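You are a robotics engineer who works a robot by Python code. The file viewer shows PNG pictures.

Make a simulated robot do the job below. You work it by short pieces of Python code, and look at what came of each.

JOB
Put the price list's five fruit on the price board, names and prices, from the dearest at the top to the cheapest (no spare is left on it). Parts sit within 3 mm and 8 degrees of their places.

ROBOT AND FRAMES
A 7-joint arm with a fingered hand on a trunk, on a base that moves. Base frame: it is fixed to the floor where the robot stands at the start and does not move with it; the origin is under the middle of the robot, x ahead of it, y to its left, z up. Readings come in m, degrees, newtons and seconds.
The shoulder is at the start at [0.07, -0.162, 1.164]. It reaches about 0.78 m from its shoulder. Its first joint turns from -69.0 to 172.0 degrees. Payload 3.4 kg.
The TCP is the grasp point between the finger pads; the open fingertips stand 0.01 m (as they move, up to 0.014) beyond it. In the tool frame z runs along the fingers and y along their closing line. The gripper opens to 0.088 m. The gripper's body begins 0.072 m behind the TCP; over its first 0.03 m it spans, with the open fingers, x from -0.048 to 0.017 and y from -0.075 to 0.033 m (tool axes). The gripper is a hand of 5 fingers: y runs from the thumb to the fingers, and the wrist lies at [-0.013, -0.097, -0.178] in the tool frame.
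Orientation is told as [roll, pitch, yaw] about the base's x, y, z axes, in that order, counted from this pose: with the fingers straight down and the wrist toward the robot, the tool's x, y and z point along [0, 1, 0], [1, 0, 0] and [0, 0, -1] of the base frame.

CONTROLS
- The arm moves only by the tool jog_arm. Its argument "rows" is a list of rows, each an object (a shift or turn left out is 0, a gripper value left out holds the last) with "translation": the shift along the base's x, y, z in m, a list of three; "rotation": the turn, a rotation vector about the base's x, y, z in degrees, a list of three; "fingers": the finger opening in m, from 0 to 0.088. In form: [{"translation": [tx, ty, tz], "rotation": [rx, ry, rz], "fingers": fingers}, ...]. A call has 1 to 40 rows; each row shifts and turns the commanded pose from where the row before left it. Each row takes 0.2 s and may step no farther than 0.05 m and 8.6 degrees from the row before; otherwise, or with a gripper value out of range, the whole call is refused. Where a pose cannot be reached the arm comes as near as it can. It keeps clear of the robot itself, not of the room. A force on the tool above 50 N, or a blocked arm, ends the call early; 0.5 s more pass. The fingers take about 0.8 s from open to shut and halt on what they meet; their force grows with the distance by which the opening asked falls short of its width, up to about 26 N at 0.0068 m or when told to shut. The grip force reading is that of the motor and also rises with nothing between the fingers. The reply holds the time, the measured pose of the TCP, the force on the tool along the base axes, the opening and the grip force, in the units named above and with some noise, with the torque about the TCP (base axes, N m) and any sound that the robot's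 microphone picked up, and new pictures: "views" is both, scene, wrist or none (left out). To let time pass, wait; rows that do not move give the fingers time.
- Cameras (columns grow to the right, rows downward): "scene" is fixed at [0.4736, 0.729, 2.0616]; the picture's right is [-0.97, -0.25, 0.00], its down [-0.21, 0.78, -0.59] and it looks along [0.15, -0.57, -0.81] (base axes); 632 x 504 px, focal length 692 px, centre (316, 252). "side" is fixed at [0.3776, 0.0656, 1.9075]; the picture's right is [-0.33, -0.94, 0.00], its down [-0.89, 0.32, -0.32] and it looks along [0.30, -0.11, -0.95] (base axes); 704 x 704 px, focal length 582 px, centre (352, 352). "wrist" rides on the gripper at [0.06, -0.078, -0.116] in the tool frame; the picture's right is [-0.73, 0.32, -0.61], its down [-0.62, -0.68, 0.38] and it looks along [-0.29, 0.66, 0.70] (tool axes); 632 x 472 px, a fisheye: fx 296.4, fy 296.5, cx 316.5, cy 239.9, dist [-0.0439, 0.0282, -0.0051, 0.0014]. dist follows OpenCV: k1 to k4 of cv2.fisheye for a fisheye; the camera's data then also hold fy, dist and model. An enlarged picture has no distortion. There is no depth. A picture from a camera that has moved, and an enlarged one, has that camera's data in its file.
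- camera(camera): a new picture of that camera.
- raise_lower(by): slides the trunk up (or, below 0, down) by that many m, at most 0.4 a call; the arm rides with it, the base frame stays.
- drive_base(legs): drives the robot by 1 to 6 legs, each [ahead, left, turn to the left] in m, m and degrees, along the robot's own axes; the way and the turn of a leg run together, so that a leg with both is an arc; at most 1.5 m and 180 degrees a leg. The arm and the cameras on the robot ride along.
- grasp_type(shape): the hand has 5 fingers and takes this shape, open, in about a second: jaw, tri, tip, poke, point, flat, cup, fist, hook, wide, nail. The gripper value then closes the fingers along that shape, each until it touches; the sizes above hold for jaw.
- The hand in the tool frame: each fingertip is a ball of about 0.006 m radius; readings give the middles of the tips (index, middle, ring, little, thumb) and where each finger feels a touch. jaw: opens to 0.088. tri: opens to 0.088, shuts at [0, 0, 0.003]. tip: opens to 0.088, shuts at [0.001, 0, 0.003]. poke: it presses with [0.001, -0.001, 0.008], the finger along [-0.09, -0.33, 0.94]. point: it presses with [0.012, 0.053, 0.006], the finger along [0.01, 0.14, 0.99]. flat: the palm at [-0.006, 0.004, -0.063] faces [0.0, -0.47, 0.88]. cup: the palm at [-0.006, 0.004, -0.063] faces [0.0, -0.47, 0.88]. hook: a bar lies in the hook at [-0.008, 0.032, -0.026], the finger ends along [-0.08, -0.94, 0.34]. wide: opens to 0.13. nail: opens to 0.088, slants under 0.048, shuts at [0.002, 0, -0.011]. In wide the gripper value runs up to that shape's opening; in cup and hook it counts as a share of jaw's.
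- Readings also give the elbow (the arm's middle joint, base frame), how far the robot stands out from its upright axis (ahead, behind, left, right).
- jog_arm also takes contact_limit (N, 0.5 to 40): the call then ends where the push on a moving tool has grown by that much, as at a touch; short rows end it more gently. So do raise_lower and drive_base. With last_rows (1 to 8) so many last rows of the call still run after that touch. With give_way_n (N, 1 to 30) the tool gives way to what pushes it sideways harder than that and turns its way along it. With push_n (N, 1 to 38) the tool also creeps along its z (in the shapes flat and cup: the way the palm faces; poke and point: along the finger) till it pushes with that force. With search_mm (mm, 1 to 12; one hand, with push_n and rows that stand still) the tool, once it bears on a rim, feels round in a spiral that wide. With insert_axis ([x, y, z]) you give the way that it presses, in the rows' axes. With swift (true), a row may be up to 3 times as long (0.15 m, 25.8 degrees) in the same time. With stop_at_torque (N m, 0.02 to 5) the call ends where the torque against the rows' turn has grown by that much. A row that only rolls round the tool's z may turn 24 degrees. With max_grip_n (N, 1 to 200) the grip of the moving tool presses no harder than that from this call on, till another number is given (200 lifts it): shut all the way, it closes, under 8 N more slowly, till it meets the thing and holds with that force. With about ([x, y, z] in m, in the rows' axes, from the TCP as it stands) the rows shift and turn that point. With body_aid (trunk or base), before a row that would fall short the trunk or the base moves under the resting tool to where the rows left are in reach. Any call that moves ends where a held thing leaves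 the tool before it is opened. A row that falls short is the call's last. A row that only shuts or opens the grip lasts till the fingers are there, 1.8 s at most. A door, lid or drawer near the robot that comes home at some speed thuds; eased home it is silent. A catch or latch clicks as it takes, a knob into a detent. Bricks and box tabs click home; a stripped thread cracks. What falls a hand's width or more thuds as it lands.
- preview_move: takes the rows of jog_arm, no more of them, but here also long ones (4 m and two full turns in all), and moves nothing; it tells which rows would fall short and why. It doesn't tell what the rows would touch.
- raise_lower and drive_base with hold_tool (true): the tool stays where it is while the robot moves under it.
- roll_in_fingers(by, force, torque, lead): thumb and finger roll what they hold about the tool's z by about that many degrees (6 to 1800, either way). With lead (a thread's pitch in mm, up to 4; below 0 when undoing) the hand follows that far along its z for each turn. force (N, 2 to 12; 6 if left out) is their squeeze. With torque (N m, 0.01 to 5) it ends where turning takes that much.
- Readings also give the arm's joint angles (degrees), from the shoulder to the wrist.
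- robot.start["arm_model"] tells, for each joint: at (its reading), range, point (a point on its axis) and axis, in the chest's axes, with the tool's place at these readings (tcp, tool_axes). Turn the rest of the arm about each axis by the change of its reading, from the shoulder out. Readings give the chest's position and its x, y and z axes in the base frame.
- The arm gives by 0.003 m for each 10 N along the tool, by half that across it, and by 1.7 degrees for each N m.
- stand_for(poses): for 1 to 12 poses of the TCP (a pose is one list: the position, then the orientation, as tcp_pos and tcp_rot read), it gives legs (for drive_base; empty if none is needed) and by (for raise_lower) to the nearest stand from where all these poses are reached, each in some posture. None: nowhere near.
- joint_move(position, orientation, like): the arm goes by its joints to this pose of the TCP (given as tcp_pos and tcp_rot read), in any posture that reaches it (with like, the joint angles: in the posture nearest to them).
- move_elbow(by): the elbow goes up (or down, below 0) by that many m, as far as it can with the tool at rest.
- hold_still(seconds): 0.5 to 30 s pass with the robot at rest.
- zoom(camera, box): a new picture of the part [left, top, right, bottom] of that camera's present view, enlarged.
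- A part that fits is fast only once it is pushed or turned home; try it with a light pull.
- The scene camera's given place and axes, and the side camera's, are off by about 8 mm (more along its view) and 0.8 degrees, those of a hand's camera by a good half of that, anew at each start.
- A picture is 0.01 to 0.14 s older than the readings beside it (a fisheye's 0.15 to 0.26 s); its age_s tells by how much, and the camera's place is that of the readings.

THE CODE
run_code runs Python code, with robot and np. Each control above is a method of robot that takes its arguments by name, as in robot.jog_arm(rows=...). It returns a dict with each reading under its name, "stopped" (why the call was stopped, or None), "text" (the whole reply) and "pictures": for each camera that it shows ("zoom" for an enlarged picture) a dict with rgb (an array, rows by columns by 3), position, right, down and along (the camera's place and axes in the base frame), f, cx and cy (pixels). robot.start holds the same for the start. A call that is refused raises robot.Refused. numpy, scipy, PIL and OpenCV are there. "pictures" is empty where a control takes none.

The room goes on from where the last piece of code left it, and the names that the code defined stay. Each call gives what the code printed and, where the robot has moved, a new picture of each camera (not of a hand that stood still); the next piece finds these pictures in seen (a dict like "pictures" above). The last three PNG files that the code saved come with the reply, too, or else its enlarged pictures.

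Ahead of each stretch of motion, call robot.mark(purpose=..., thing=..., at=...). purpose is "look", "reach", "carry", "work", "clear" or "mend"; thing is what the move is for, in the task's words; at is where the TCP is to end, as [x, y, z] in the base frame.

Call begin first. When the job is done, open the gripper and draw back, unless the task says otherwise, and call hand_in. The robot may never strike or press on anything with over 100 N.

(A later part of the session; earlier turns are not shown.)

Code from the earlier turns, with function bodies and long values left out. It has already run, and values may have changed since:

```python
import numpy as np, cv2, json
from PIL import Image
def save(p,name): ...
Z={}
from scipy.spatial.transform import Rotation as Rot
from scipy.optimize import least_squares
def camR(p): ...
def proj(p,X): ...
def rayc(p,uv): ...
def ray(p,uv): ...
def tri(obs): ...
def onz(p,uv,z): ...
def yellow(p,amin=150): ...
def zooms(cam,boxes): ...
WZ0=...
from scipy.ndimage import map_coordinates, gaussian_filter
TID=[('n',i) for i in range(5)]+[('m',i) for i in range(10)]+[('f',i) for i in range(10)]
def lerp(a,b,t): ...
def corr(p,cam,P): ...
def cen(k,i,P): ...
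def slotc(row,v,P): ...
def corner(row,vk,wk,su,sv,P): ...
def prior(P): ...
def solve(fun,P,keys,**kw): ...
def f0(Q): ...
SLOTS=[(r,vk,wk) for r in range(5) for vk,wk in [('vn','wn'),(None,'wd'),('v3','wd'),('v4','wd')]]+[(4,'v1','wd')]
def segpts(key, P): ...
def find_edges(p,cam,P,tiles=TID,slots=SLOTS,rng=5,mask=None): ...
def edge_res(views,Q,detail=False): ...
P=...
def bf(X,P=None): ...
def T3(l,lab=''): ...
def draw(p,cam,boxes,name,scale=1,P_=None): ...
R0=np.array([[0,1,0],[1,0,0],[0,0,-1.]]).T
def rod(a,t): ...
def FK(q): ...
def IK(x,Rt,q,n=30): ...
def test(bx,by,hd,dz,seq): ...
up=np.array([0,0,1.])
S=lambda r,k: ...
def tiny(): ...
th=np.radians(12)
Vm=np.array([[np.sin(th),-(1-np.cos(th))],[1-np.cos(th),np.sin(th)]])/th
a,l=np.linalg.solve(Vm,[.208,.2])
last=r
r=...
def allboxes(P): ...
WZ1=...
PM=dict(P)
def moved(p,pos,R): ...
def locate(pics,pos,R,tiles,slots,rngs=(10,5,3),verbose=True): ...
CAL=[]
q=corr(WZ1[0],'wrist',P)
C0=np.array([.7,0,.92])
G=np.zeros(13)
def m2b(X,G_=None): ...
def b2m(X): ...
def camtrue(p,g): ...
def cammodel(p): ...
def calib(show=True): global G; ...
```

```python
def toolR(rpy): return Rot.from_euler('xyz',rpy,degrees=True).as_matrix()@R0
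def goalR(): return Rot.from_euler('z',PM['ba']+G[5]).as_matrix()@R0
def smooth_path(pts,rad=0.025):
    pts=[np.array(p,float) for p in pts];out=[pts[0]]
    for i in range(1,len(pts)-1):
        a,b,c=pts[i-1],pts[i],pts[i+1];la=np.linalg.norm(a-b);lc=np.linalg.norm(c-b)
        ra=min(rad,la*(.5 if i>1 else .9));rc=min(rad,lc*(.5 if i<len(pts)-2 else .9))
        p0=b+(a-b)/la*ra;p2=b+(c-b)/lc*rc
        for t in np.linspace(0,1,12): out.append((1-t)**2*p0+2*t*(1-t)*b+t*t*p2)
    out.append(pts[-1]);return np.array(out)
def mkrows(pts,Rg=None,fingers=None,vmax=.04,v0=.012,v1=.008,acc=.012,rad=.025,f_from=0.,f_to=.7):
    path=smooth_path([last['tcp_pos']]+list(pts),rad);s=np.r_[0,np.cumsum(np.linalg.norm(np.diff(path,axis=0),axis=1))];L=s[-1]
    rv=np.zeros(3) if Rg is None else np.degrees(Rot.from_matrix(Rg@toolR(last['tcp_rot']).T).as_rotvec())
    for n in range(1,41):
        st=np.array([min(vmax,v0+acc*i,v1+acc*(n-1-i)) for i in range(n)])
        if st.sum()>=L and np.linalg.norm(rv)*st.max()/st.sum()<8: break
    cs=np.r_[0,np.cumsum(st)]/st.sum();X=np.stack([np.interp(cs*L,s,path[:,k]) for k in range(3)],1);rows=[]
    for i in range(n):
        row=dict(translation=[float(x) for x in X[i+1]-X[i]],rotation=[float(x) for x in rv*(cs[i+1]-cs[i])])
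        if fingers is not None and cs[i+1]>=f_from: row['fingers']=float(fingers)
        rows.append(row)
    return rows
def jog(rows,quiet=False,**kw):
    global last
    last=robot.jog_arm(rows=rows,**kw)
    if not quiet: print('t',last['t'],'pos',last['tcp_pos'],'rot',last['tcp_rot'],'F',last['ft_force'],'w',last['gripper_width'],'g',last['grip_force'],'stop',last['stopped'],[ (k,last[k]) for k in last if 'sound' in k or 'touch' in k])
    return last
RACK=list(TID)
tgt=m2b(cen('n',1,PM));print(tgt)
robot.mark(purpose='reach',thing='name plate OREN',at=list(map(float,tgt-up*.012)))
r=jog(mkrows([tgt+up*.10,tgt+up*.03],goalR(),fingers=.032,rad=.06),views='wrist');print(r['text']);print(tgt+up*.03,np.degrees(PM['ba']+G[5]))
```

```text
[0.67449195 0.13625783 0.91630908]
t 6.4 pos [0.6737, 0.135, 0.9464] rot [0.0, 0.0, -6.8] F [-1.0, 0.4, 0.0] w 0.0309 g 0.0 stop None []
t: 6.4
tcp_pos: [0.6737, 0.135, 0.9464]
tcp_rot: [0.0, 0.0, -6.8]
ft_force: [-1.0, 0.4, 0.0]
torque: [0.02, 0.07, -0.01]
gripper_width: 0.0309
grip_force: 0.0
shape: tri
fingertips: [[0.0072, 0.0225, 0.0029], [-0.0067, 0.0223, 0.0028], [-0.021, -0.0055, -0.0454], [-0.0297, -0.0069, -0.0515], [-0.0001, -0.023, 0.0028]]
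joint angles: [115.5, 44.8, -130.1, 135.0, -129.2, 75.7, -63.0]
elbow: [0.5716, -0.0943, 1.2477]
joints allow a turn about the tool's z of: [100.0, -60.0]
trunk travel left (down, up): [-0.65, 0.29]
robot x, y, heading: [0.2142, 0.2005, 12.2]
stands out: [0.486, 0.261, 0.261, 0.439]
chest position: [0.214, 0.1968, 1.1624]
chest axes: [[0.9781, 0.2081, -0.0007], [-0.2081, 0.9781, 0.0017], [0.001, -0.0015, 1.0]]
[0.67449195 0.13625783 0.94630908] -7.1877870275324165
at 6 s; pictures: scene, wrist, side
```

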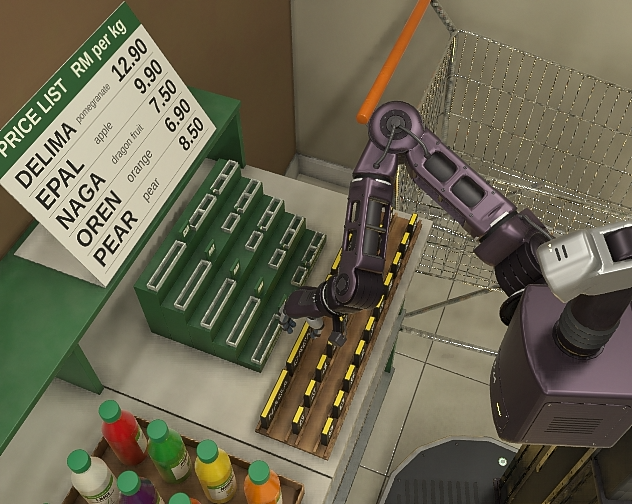

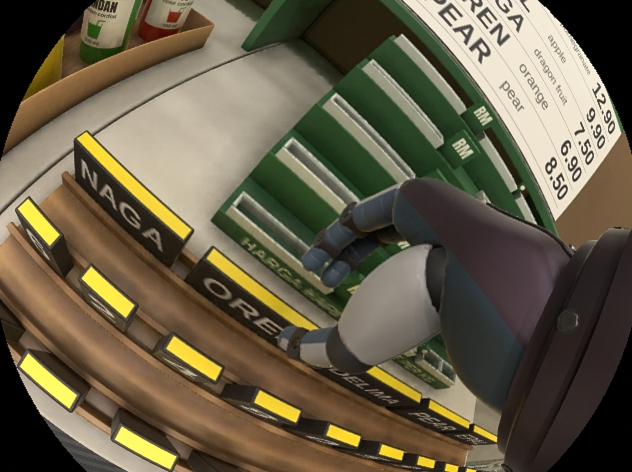

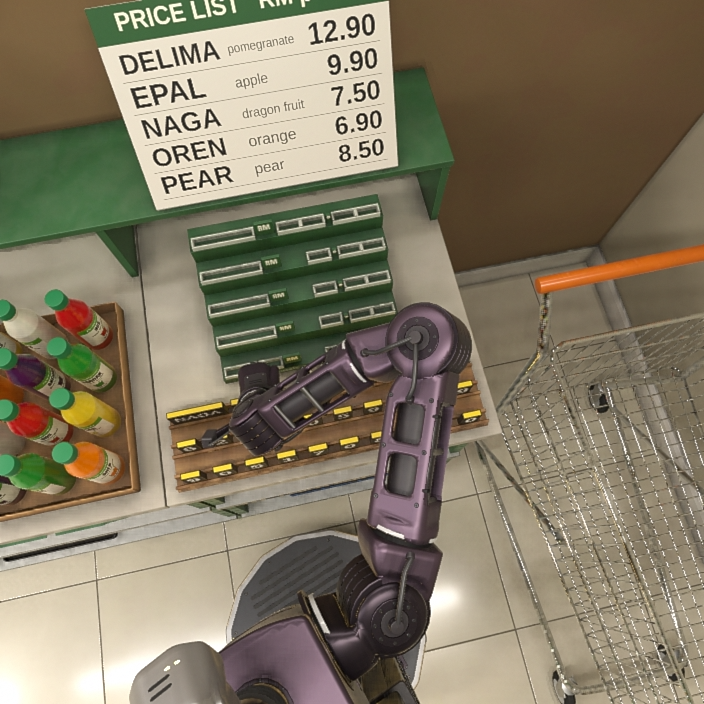

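```python
WB=[[10,120,200,310],[10,280,200,470],[180,240,380,440],[200,90,380,270],[330,20,500,190],[280,340,500,471]]
def look(add=True,boxes=WB,slots=None,verbose=True):
    pics=zooms('wrist',boxes);pos,R=cammodel(pics[0])
    pos2,R2=locate(pics,pos,R,RACK,FREE if slots is None else slots,verbose=verbose)
    if verbose: print('shift mm',np.round((pos2-pos)*1000,1),'rot mrad',np.round(Rot.from_matrix(R2.T@R).as_rotvec()*1000,1))
    if add: CAL.append(({k:v for k,v in pics[0].items() if k!='rgb'},pos2,R2))
    return pics,pos2,R2
FREE=list(SLOTS)
pics,pos,R=look();calib()
p=zooms('wrist',[[260,200,400,380]])[0];Z['wt']=p
pb,Rb=camtrue(p,G);q=moved(p,pb,Rb);im=p['rgb'].copy()
for ft in last['fingertips']:
    X=np.array(last['tcp_pos'])+toolR(last['tcp_rot'])@ft
    sph=X+.006*(lambda v:v/np.linalg.norm(v,axis=1)[:,None])(np.random.randn(3000,3))
    cv2.polylines(im,[cv2.convexHull((proj(q,sph)*16).astype(np.int32))],True,(255,0,0),1,cv2.LINE_AA,4)
Image.fromarray(cv2.resize(im,None,fx=1.6,fy=1.6)).save('a.png')
draw(moved(seen['wrist'],pos,R),'none',allboxes(PM),'b.png',2,PM)
```

```text
locate n 848 med mrad 0.15
shift mm [ 0.2 -2.8  2.5] rot mrad [ 1.3 -0.8  2.2]
G [ 9.9 -0.5 -7.   0.2  0.3 -0.2  9.1  2.  -3.2  5.9  0.6  0.2  1.4]
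sd [2.  1.9 3.4 0.9 0.9 1.8 1.5 2.4 2.1 2.9 1.6 1.3 1.6]
[[-0.3 -0.3 -0.1  0.   0.2  0.5]
 [ 0.1  0.6 -0.5  1.1 -0.5  1. ]
 [ 0.2 -0.2  0.7 -0.8  0.6 -1.5]]
at 6 s; pictures: a.png, b.png
```

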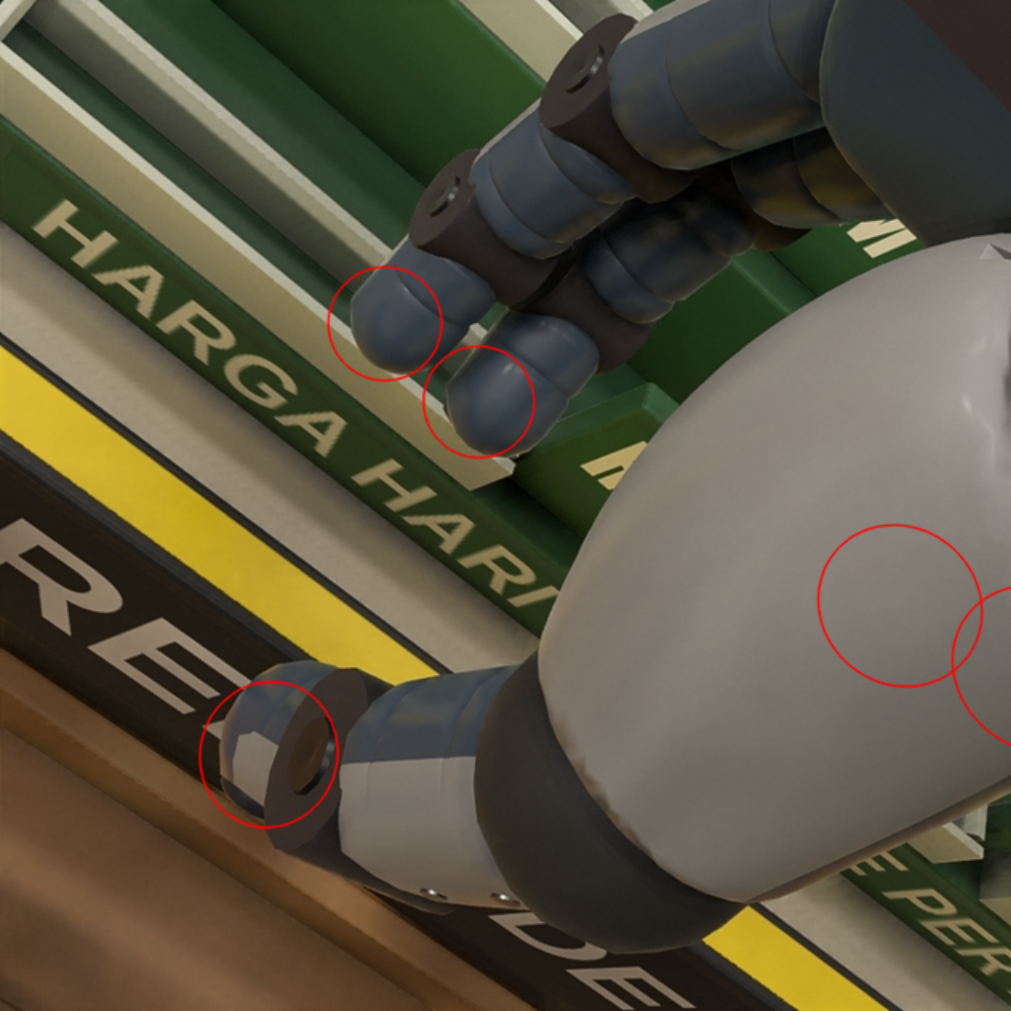

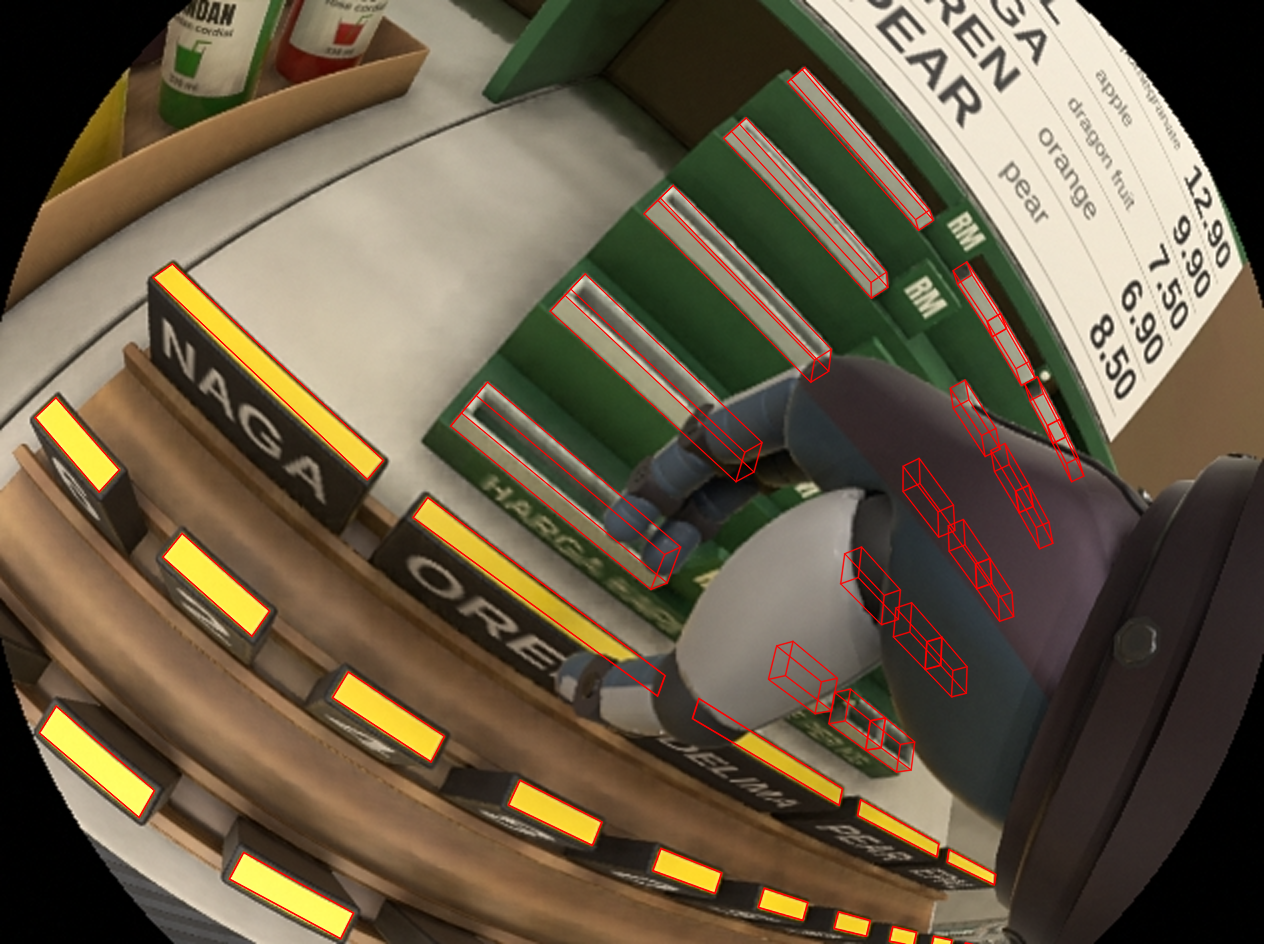

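```python
p=zooms('scene',[[260,290,365,374]])[0];Z['ct']=p
q=corr(p,'scene',PM);im=cv2.resize(p['rgb'],None,fx=2,fy=2,interpolation=cv2.INTER_CUBIC)
im=np.clip(255*(im/255.)**.7,0,255).astype(np.uint8)
Image.fromarray(im).save('b.png')
for ft in last['fingertips']:
    X=b2m(np.array(last['tcp_pos'])+toolR(last['tcp_rot'])@ft);print(proj(q,X)*2)
    sph=X+.006*(lambda v:v/np.linalg.norm(v,axis=1)[:,None])(np.random.randn(3000,3))
    cv2.polylines(im,[cv2.convexHull((proj(q,sph)*32).astype(np.int32))],True,(255,0,0),1,cv2.LINE_AA,4)
Image.fromarray(im).save('a.png')
```

```text
[[365.17275554 505.9697284 ]]
[[401.79532836 432.5636931 ]]
[[600.86735818 251.60703394]]
[[631.05704495 186.75209886]]
[[659.32496485 563.29246906]]
at 6 s; pictures: b.png, a.png
```

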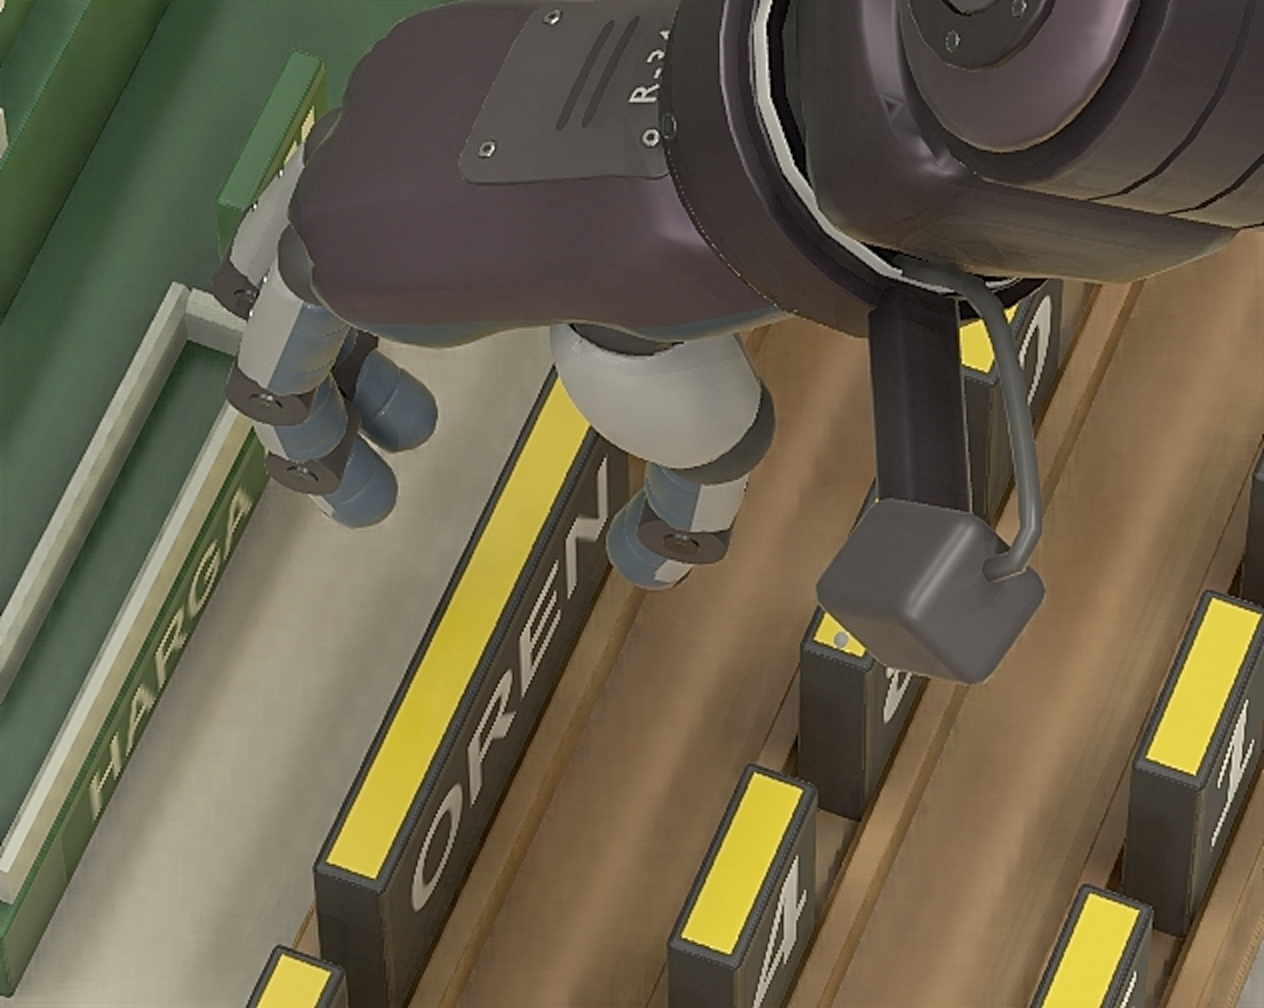

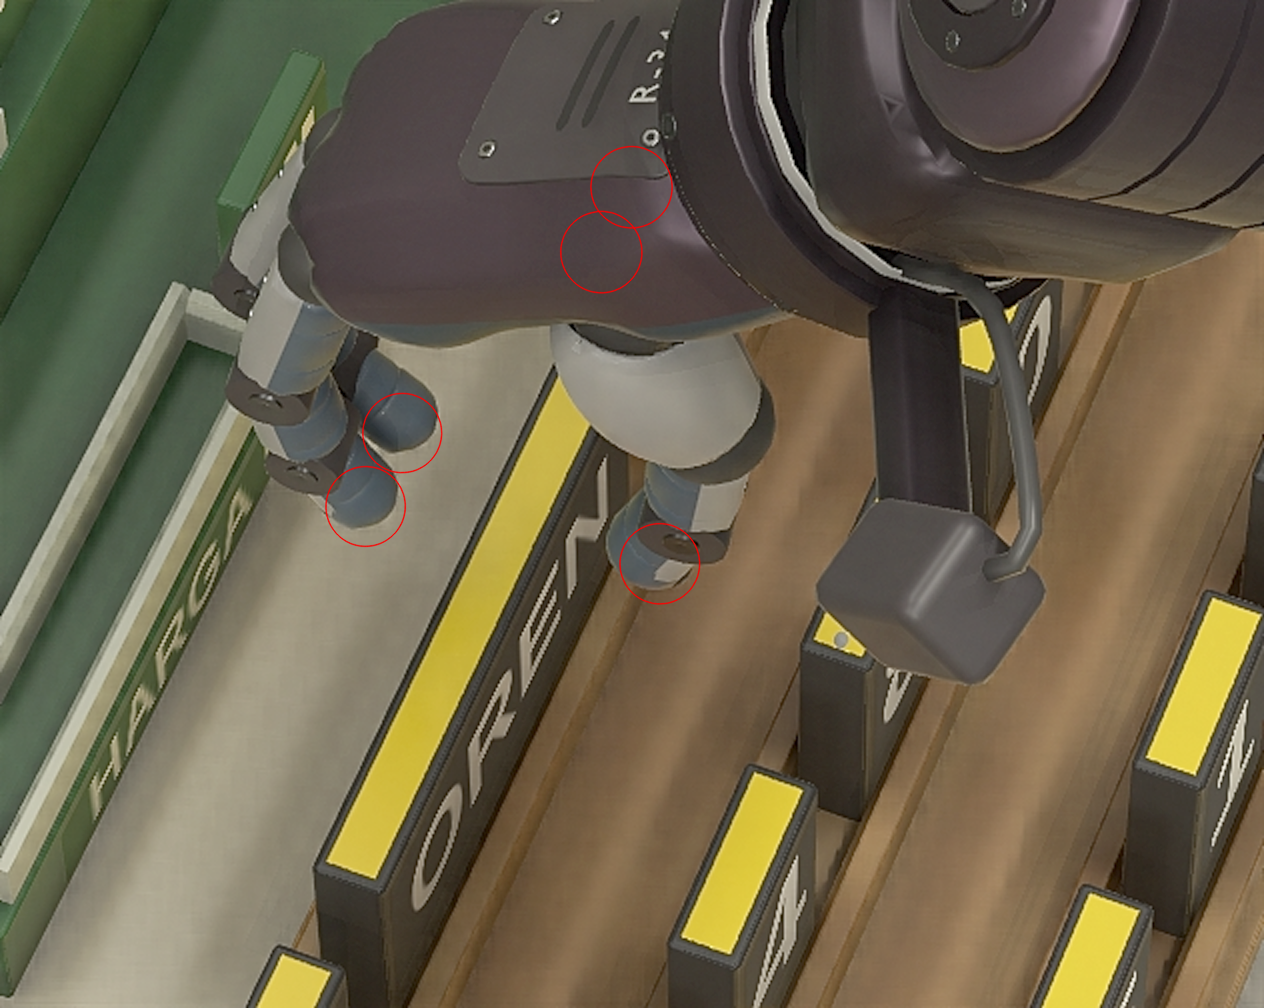

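```python
TIPS=[np.array(last['tcp_pos'])+toolR(last['tcp_rot'])@last['fingertips'][i] for i in (0,1,4)]
qs=corr(Z['ct'],'scene',PM);tipS=ray(qs,np.array([(360,491),(400,415),(651,547)])/2);tipW=rayc(Z['wt'],np.array([(402,320),(498,405),(283,738)])/1.6)
def calib(show=True):
    global G
    def f(g):
        r=[]
        for p,pos,R in CAL:
            pb,Rb=camtrue(p,g);r+=list((m2b(pos,g)-pb)/.0005)+list(Rot.from_matrix(Rb.T@R@Rot.from_rotvec(g[3:6]).as_matrix().T).as_rotvec()/.0015)
        pb,Rb=camtrue(Z['wt'],g);Rg=Rot.from_rotvec(g[3:6]).as_matrix()
        for X,a,b in zip(TIPS,tipS,tipW):
            r+=list(np.cross(Rg@a,X-m2b(qs['position'],g))/.001)+list(np.cross(b@Rb,X-pb)/.001)
        return np.r_[r,g[:3]/.02,g[3:5]/.001,g[5]/.02,g[6]/.02,g[7:10]/[.003,.003,.004],g[10:]/.006]
    s=least_squares(f,G,x_scale=1e-3);G=s.x;sd=np.sqrt(np.diag(np.linalg.inv(s.jac.T@s.jac)))
    if show:
        print('G',np.round(G*1000,1));print('sd',np.round(sd*1000,1));print(np.round(s.fun[:6*len(CAL)].reshape(-1,6)*[.5,.5,.5,1.5,1.5,1.5],1)[-8:]);print(np.round(s.fun[6*len(CAL):][:18],1))
calib()
tgt=m2b(cen('n',1,PM));print(tgt,np.degrees(PM['ba']+G[5]))
```

```text
G [ 8.8  1.  -8.2  0.4  0.2  0.   9.1 -0.  -2.9  5.5  0.3  0.4  1.5]
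sd [0.7 0.9 1.5 0.8 0.9 1.6 1.4 0.5 0.7 1.5 1.5 1.3 1.5]
[[-0.4 -0.4 -0.2 -0.1  0.2  0.5]
 [ 0.3  0.9 -0.5  1.  -0.5  1. ]
 [-0.  -0.3  0.6 -0.9  0.5 -1.5]]
[ 0.2  0.1 -0.  -0.1 -0.1 -0.1  0.7 -0.2  0.2  0.3 -0.5  0.5  0.3  0.6
 -0.3 -0.9  0.4 -0.6]
[0.68026216 0.1378419  0.91063902] -7.048124198945675
at 6 s; pictures: none, as the robot has not moved
```

```python
GD=.013
robot.mark(purpose='reach',thing='name plate OREN',at=list(map(float,tgt-up*GD)))
g=tgt-up*GD
r=jog(mkrows([g+up*.025,g],goalR(),v0=.008,v1=.006,acc=.006,rad=.012));print(g)
r=jog([dict(fingers=0.)],max_grip_n=12);print(r['text'])
pics,pos,R=look(add=False)
Z['g1']=zooms('wrist',[[200,200,400,400]])[0];Z['g2']=zooms('scene',[[255,300,360,384]])[0]
Image.fromarray(Z['g1']['rgb']).save('a.png');Image.fromarray(Z['g2']['rgb']).save('b.png')
```

```text
t 7.8 pos [0.6813, 0.139, 0.8978] rot [0.1, 0.1, -7.3] F [-0.4, 1.1, 0.5] w 0.0309 g 0.0 stop None []
[0.68026216 0.1378419  0.89763902]
t 9.6 pos [0.6813, 0.1389, 0.8978] rot [0.1, 0.0, -7.3] F [0.2, 0.4, 0.0] w 0.0065 g 12.5 stop None [('touch', [[0.0069, 0.0046, 0.004], [-0.0084, 0.0048, 0.0024], None, None, [0.0003, -0.0065, 0.0018]])]
t: 9.6
tcp_pos: [0.6813, 0.1389, 0.8978]
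tcp_rot: [0.1, 0.0, -7.3]
ft_force: [0.2, 0.4, 0.0]
mean force: [0.45, -0.02, 0.2]
torque: [0.0, 0.04, 0.02]
gripper_width: 0.0065
grip_force: 12.5
shape: tri
fingertips: [[0.0073, 0.0092, 0.0039], [-0.008, 0.0088, 0.003], [-0.0213, -0.0064, -0.0503], [-0.0299, -0.0067, -0.055], [-0.0003, -0.0112, 0.0022]]
touch: [[0.0069, 0.0046, 0.004], [-0.0084, 0.0048, 0.0024], -, -, [0.0003, -0.0065, 0.0018]]
joint angles: [106.6, 42.1, -131.6, 130.8, -137.7, 74.8, -58.7]
elbow: [0.587, -0.0821, 1.2133]
joints allow a turn about the tool's z of: [120.0, -60.0]
trunk travel left (down, up): [-0.65, 0.29]
robot x, y, heading: [0.2142, 0.2005, 12.2]
stands out: [0.484, 0.261, 0.261, 0.429]
chest position: [0.2142, 0.1969, 1.1624]
chest axes: [[0.9781, 0.2081, -0.0008], [-0.2081, 0.9781, 0.0016], [0.0011, -0.0014, 1.0]]
locate n 557 med mrad 0.24
shift mm [-0.3 -0.5 -0.5] rot mrad [2.1 0.6 0.4]
at 10 s; pictures: scene, wrist, side, a.png, b.png
```

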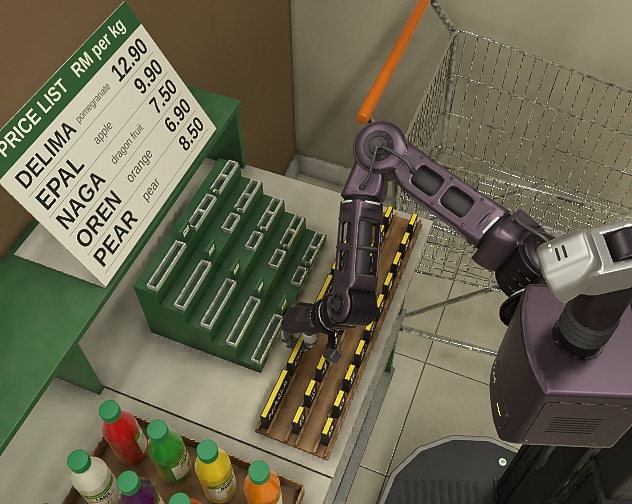

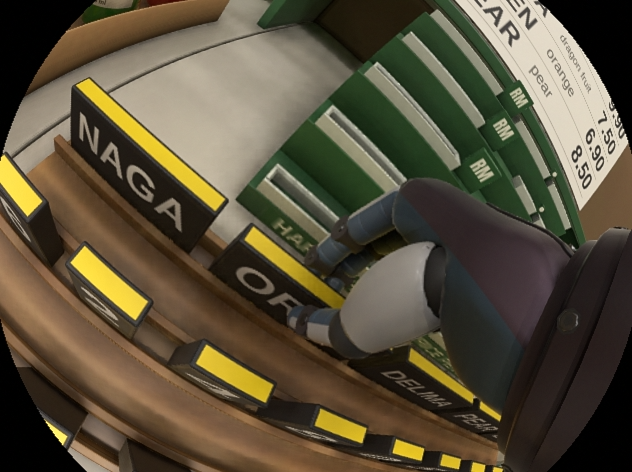

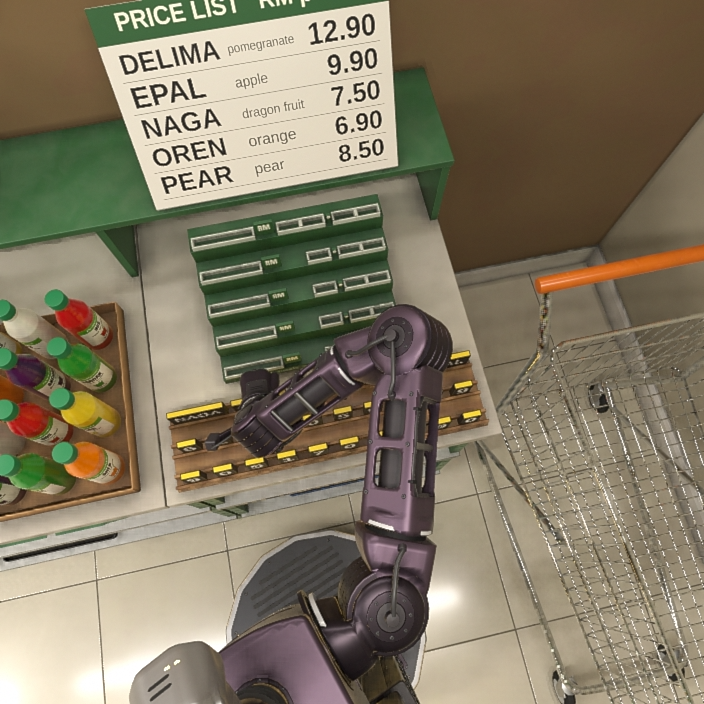

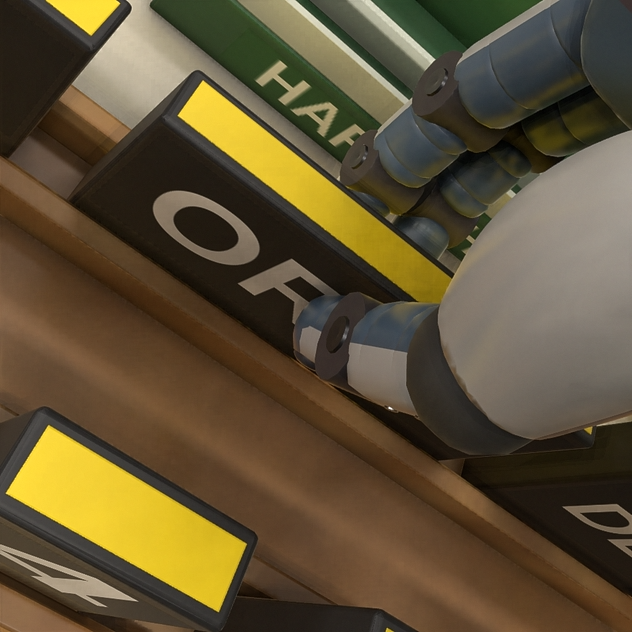

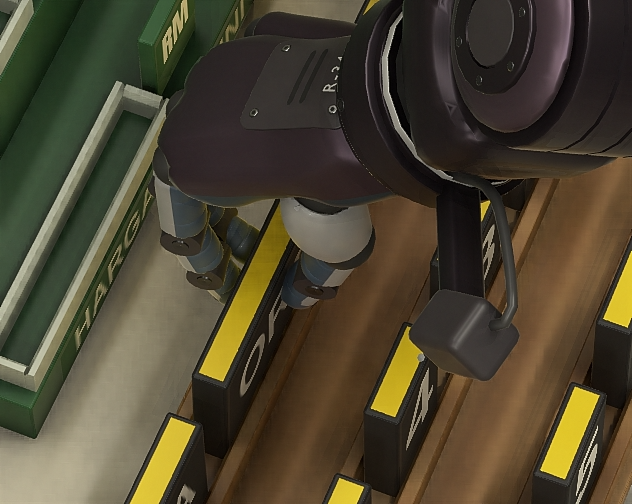

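```python
cmd=np.array([0.68105,0.1391,0.89755]);cmdR=toolR([0.05,0.05,-7.35])
def mkrows(pts,Rg=None,fingers=None,vmax=.04,v0=.012,v1=.008,acc=.012,rad=.025,f_from=0.):
    path=smooth_path([cmd]+list(pts),rad);s=np.r_[0,np.cumsum(np.linalg.norm(np.diff(path,axis=0),axis=1))];L=s[-1]
    rv=np.zeros(3) if Rg is None else np.degrees(Rot.from_matrix(Rg@cmdR.T).as_rotvec())
    for n in range(1,41):
        st=np.array([min(vmax,v0+acc*i,v1+acc*(n-1-i)) for i in range(n)])
        if st.sum()>=L and np.linalg.norm(rv)*st.max()/st.sum()<8: break
    cs=np.r_[0,np.cumsum(st)]/st.sum();X=np.stack([np.interp(cs*L,s,path[:,k]) for k in range(3)],1);rows=[]
    for i in range(n):
        row=dict(translation=[float(x) for x in X[i+1]-X[i]],rotation=[float(x) for x in rv*(cs[i+1]-cs[i])])
        if fingers is not None and cs[i+1]>=f_from: row['fingers']=float(fingers)
        rows.append(row)
    return rows
def jog(rows,quiet=False,**kw):
    global last,cmd,cmdR
    last=robot.jog_arm(rows=rows,**kw)
    if last['stopped']: cmd=np.array(last['tcp_pos']);cmdR=toolR(last['tcp_rot'])
    else:
        for w in rows:
            cmd=cmd+w.get('translation',[0,0,0]);cmdR=Rot.from_rotvec(w.get('rotation',[0,0,0]),degrees=True).as_matrix()@cmdR
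    if not quiet: print('t',last['t'],'pos',last['tcp_pos'],'err',np.round((last['tcp_pos']-cmd)*1000,1),'rot',last['tcp_rot'],'F',last['ft_force'],'w',last['gripper_width'],'g',last['grip_force'],'stop',last['stopped'],[ (k,last[k]) for k in last if 'sound' in k or 'heard' in k])
    return last
SM=lambda s: slotc(s[0],PM[s[1]] if s[1] else 0,PM)[0]
TH=.050
RACK.remove(('n',1));slot=(0,'vn','wn');sp=m2b(SM(slot));hov=sp+up*(.006+TH-GD)
robot.mark(purpose='carry',thing='name plate OREN to row 5',at=list(map(float,sp+up*(TH-GD-.011))))
r=jog(mkrows([np.r_[cmd[:2],hov[2]+.012],hov+up*.012,hov],goalR(),v0=.008,v1=.005,acc=.008,rad=.015));print(r['touch'],r['fingertips'])
pics,pos,R=look(slots=[s for s in FREE if s!=slot])
Z['g1']=zooms('wrist',[[190,200,390,400]])[0];Z['g2']=zooms('scene',[[225,290,330,374]])[0]
Image.fromarray(Z['g1']['rgb']).save('a.png');Image.fromarray(Z['g2']['rgb']).save('b.png')
```

```text
t 11.4 pos [0.7462, 0.1336, 0.9265] err [ 0.3  1.8 -0.2] rot [0.0, 0.1, -7.3] F [0.2, 0.5, 0.0] w 0.0066 g 12.2 stop None []
[[0.007, 0.0042, 0.0026], [-0.0076, 0.0054, 0.002], None, None, [0.0002, -0.0072, 0.0021]] [[0.0074, 0.0075, 0.0028], [-0.0081, 0.0081, 0.0026], [-0.021, -0.0041, -0.0547], [-0.0306, -0.0047, -0.0589], [-0.0003, -0.0112, 0.0022]]
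locate n 347 med mrad 0.21
shift mm [-0.8 -0.2  0.2] rot mrad [-0.1  0.3  0.5]
at 11 s; pictures: scene, wrist, side, a.png, b.png
```

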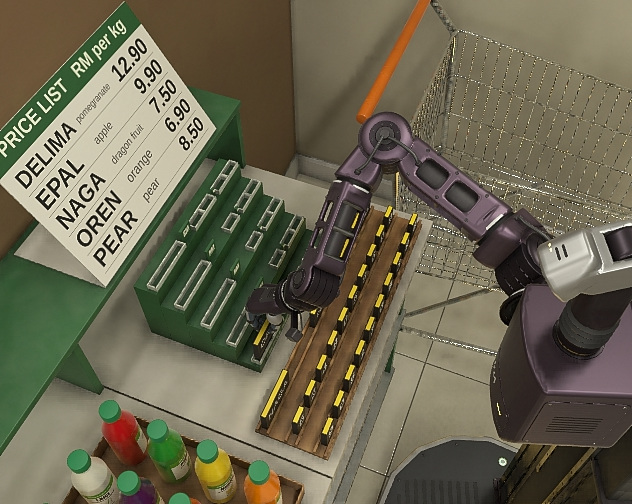

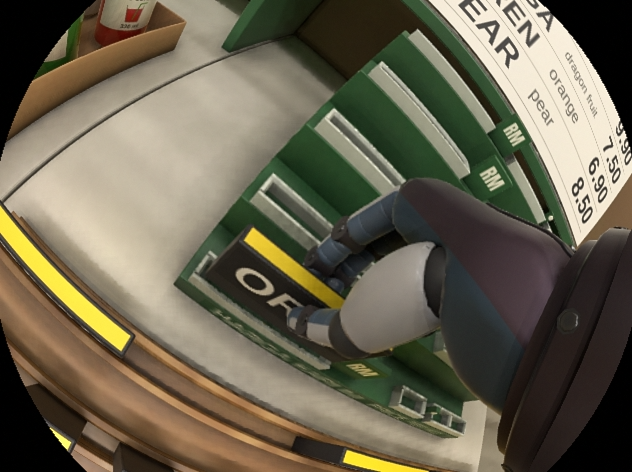

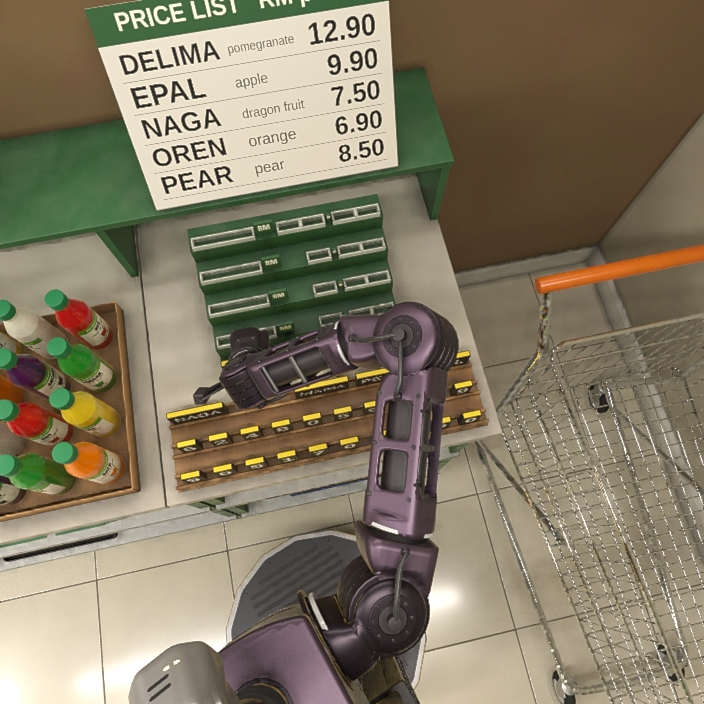

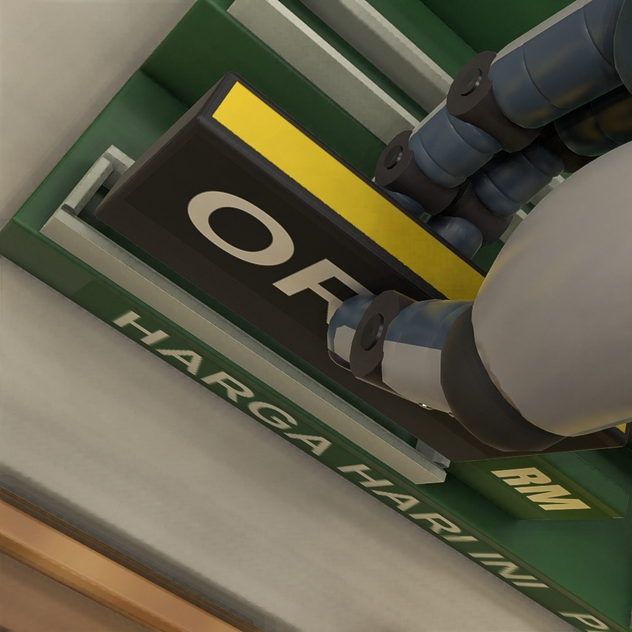

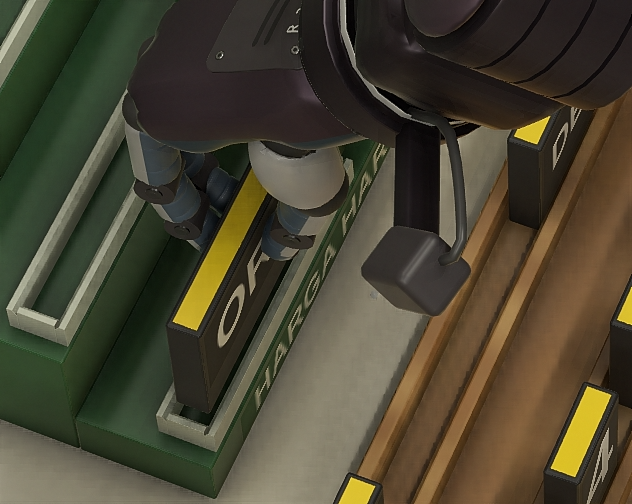

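```python
TT=.0119;THm=.0497;RB=.0010
def tile_edges(W,campos_t):
    # in tile frame (u back, v left, z up; origin bottom centre)
    yw=W/2-.00198;yd=PM['yd']/2;E=[]
    for s in(1,-1):
        E.append(('y',np.array([s*yd,-yw,THm]),np.array([s*yd,yw,THm]),np.array([0,0,THm]),0))
        E.append(('y',np.array([-yd,s*yw,THm]),np.array([yd,s*yw,THm]),np.array([0,0,THm]),0))
    h=np.array([TT/2,W/2,THm/2]);c=np.array([0,0,THm/2]);d=campos_t-c
    for ax in range(3):
        i,j=[k for k in range(3) if k!=ax]
        for si in(1,-1):
            for sj in(1,-1):
                if (si*d[i]>h[i])!=(sj*d[j]>h[j]):
                    a=np.zeros(3);a[i]=si*(h[i]-RB);a[j]=sj*(h[j]-RB);b=a.copy();a[ax]=-h[ax];b[ax]=h[ax]
                    E.append(('s',a+c,b+c,c,RB))
    return E
def fit_tile(views,W,c0,R0_,rngs=(.003,.0015,.0007),prior_t=.004,prior_r=.08):
    # views: pictures with pose in the model frame; tile pose X=c+R@x
    c,R=c0.copy(),R0_.copy();prep=[]
    for q in views:
        im=gaussian_filter(q['rgb'].astype(float),(.8,.8,0));prep.append((im,np.sqrt(im[...,1]+4)*16,(im[...,0]+im[...,1])/2))
    for rng in rngs:
        O=[]
        for vi,(q,(im,chS,chY)) in enumerate(zip(views,prep)):
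            H,Wd=chS.shape
            for ei,(kind,a,b,ci,rb) in enumerate(tile_edges(W,R.T@(q['position']-c))):
                A,B,Ci=c+R@a,c+R@b,c+R@ci;L=np.linalg.norm(b-a);n3=np.cross(A-q['position'],B-q['position']);n3/=np.linalg.norm(n3);sg=np.sign(n3@(Ci-A));n3*=sg
                for t in np.linspace(.0015/L,1-.0015/L,max(4,int(L/.002))):
                    X=A+(B-A)*t-n3*rb;uv,u2,u3=proj(q,np.array([X,X+n3*.001,X+(B-A)/L*.001]));tg=(u3-uv)/np.linalg.norm(u3-uv);nn=np.array([-tg[1],tg[0]]);k=nn@(u2-uv);nn*=np.sign(k);k=abs(k)
                    rp=max(2,rng*1000*k);ss=np.arange(-rp-3,rp+3.01,.25);Lx=uv+ss[:,None]*nn-.5
                    if Lx.min()<1 or Lx[:,0].max()>Wd-2 or Lx[:,1].max()>H-2: continue
                    pr=map_coordinates(chY if kind=='y' else chS,[Lx[:,1],Lx[:,0]],order=1)*(1 if kind=='y' else -1);g=gaussian_filter(np.gradient(pr),2)
                    col=im[(Lx[:,1]+.5).astype(int),(Lx[:,0]+.5).astype(int)];ins=col[24:];out=col[:-24]
                    if kind=='y': ok=((ins[:,0]+ins[:,1])/2-ins[:,2]>70)&(out.max(1)<110)&(out[:,0]>=out[:,2]-8)
                    else: ok=(ins.max(1)<80)&(ins[:,1]<ins[:,0]+6)&(out[:,1]>ins[:,1]+10)&(out[:,1]>out[:,2]+3)&((out[:,0]+out[:,1])/2-out[:,2]<70)
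                    gg=g[12:-12]*ok
                    if not ok.any(): continue
                    j=12+np.argmax(gg)
                    if g[j]<g[j-1] or g[j]<g[j+1] or g[j]<.6: continue
                    o=(g[j-1]-g[j+1])/(2*(g[j-1]-2*g[j]+g[j+1])-1e-9);pt=uv+(ss[j]+.25*o)*nn
                    O.append((vi,a,b,sg,rb,ray(q,pt)[0],q['position'],np.linalg.norm(X-q['position']),pt,1. if q['f']<3000 else .7))
        a=np.array([o[1] for o in O]);b=np.array([o[2] for o in O]);sg=np.array([o[3] for o in O]);rb=np.array([o[4] for o in O]);D=np.array([o[5] for o in O]);Cp=np.array([o[6] for o in O]);ds=np.array([o[7] for o in O]);w=np.array([o[9] for o in O])
        def f(x):
            Rr=Rot.from_rotvec(x[3:]).as_matrix()@R;cc=c+x[:3];n=np.cross(cc+a@Rr.T-Cp,cc+b@Rr.T-Cp);n*=(sg/np.linalg.norm(n,axis=1))[:,None]
            return np.r_[((D*n).sum(1)*ds+rb)*1000*w,(cc-c0)/prior_t*.1,Rot.from_matrix(Rr@R0_.T).as_rotvec()/prior_r*.1]
        s=least_squares(f,np.zeros(6),loss='cauchy',f_scale=rng*200,x_scale=1e-3);c=c+s.x[:3];R=Rot.from_rotvec(s.x[3:]).as_matrix()@R
    res=s.fun[:-6];inl=np.abs(res)<.3;J=s.jac;sd=np.sqrt(np.diag(np.linalg.inv(J.T@J)))*.3
    return c,R,dict(O=O,res=res,sd=sd,n=[int(sum(1 for o,i in zip(O,inl) if o[0]==v and i)) for v in range(len(views))],med=np.median(np.abs(res)))
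def show_tile(views,W,c,R,info,name='a.png'):
    ims=[]
    for vi,q in enumerate(views):
        im=np.clip(255*(q['rgb']/255.)**.75,0,255).astype(np.uint8).copy()
        for kind,a,b,ci,rb in tile_edges(W,R.T@(q['position']-c)):
            uv=((proj(q,np.array([c+R@a,c+R@b]))-.5)*16).astype(int);cv2.line(im,tuple(map(int,uv[0])),tuple(map(int,uv[1])),(0,200,255),1,cv2.LINE_AA,4)
        for o,e in zip(info['O'],info['res']):
            if o[0]==vi: cv2.circle(im,(int(o[8][0]),int(o[8][1])),2,(0,255,0) if abs(e)<.3 else (255,0,0),-1)
        ims.append(np.pad(im,((0,704-im.shape[0]),(0,0),(0,0))))
    Image.fromarray(np.hstack(ims)[:640]).save(name)
RBd=Rot.from_euler('z',PM['ba']).as_matrix()
def scene_zoom(Xm,cam='scene'):
    uv=proj(corr(Z['c0' if cam=='scene' else 's0'],cam,PM),Xm)[0];w,h=(105,84) if cam=='scene' else (117,117)
    x,y=int(uv[0]-w/2),int(uv[1]-h/2);return corr(zooms(cam,[[x,y,x+w,y+h]])[0],cam,PM)
def measure(slot,add=True,name='a.png'):
    W=(PM['yW'] if slot[1]=='vn' else PM['yw'])+.00396
    pics,pos,R=look(add=add,slots=[s for s in FREE if s!=slot])
    c0=b2m(np.array(last['tcp_pos'])+toolR(last['tcp_rot'])@[0,-.0005,TH-GD])
    wz=zooms('wrist',[[190,210,400,390] if slot[1]=='vn' else [245,245,365,365]])[0]
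    views=[moved(wz,pos,R),scene_zoom(c0+up*.025)]
    c,Rt_,info=fit_tile(views,W,c0,toolR(last['tcp_rot'])@R0.T);show_tile(views,W,c,Rt_,info,name)
    d=RBd.T@(c-SM(slot));rv=np.degrees(Rot.from_matrix(RBd.T@Rt_).as_rotvec())
    print('tile bottom vs slot (u,v,z) mm',np.round(d*1000,1),'tilt deg (about u,v,z)',np.round(rv,1),'vs expected',np.round(RBd.T@(c-c0)*1000,1),'n',info['n'],'med',round(info['med'],2),'sd',np.round(info['sd']*1000,1))
    return c,Rt_,info,d,rv
c,Rt_,info,d,rv=measure(slot,add=False)
```

```text
locate n 347 med mrad 0.22
shift mm [-0.8 -0.2  0.2] rot mrad [-0.1  0.3  0.5]
tile bottom vs slot (u,v,z) mm [-2.7  0.5  5.3] tilt deg (about u,v,z) [0.1 1.2 0.1] vs expected [-2.2 -1.3 -0.4] n [67, 107] med 0.06 sd [0.1 0.3 0.3 5.4 2.5 2.2]
at 11 s; pictures: a.png
```

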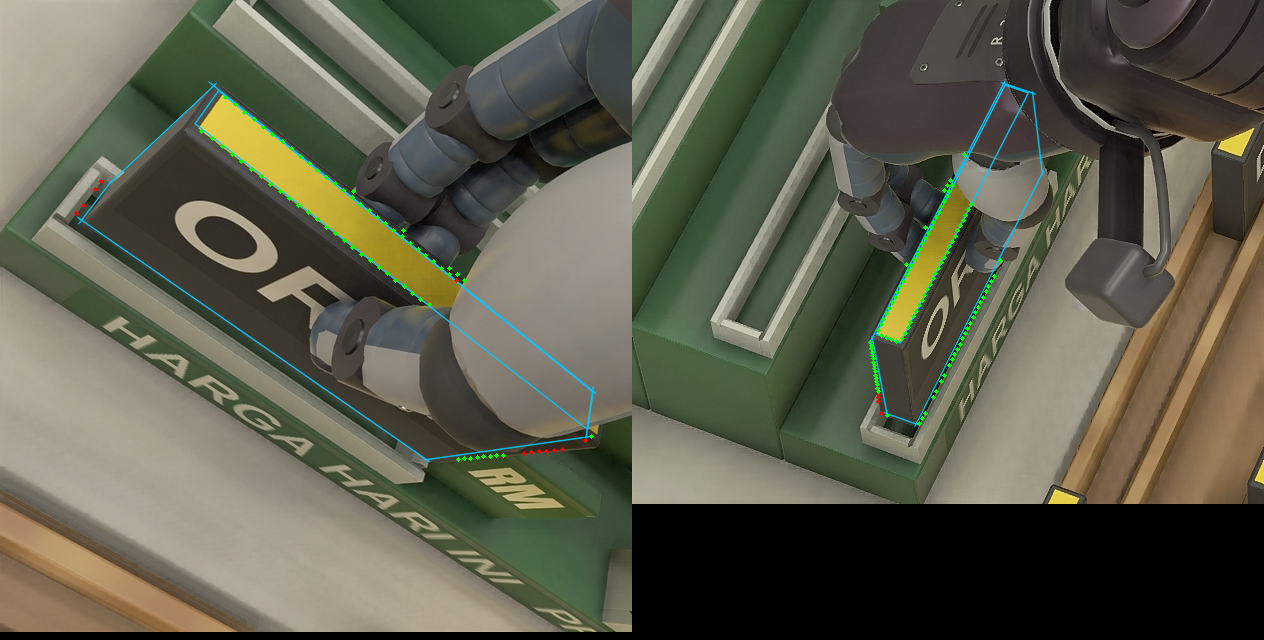

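```python
pics,pos,R=look(add=False,slots=[s for s in FREE if s!=slot])
wz=zooms('wrist',[[190,210,400,390]])[0];W=PM['yW']+.00396
vw=moved(wz,pos,R);vs=scene_zoom(c+up*.025)
for views in([vw],[vs],[vw,vs]):
    c2,R2,info=fit_tile(views,W,c,Rt_,rngs=(.003,.003,.002,.0015,.001))
    print(np.round(RBd.T@(c2-SM(slot))*1000,1),np.round(np.degrees(Rot.from_matrix(RBd.T@R2).as_rotvec()),1),info['n'],info['med'])
    if len(views)==1 and views[0] is vw: show_tile(views,W,c2,R2,info,'c.png')
show_tile(views,W,c2,R2,info)
draw(vw,'none',allboxes(PM),'b.png',2,PM)
```

```text
locate n 342 med mrad 0.22
shift mm [-0.8 -0.2  0.2] rot mrad [-0.1  0.3  0.5]
[-5.6  1.5  8.6] [4.6 2.  3.6] [75] 0.07570685995559201
[-2.9  2.9  6.2] [2.  1.2 0.7] [113] 0.02917481099859692
[-2.6 -0.9  5.5] [-0.9  1.2 -0.1] [65, 94] 0.09609447063966708
at 11 s; pictures: c.png, a.png, b.png
```

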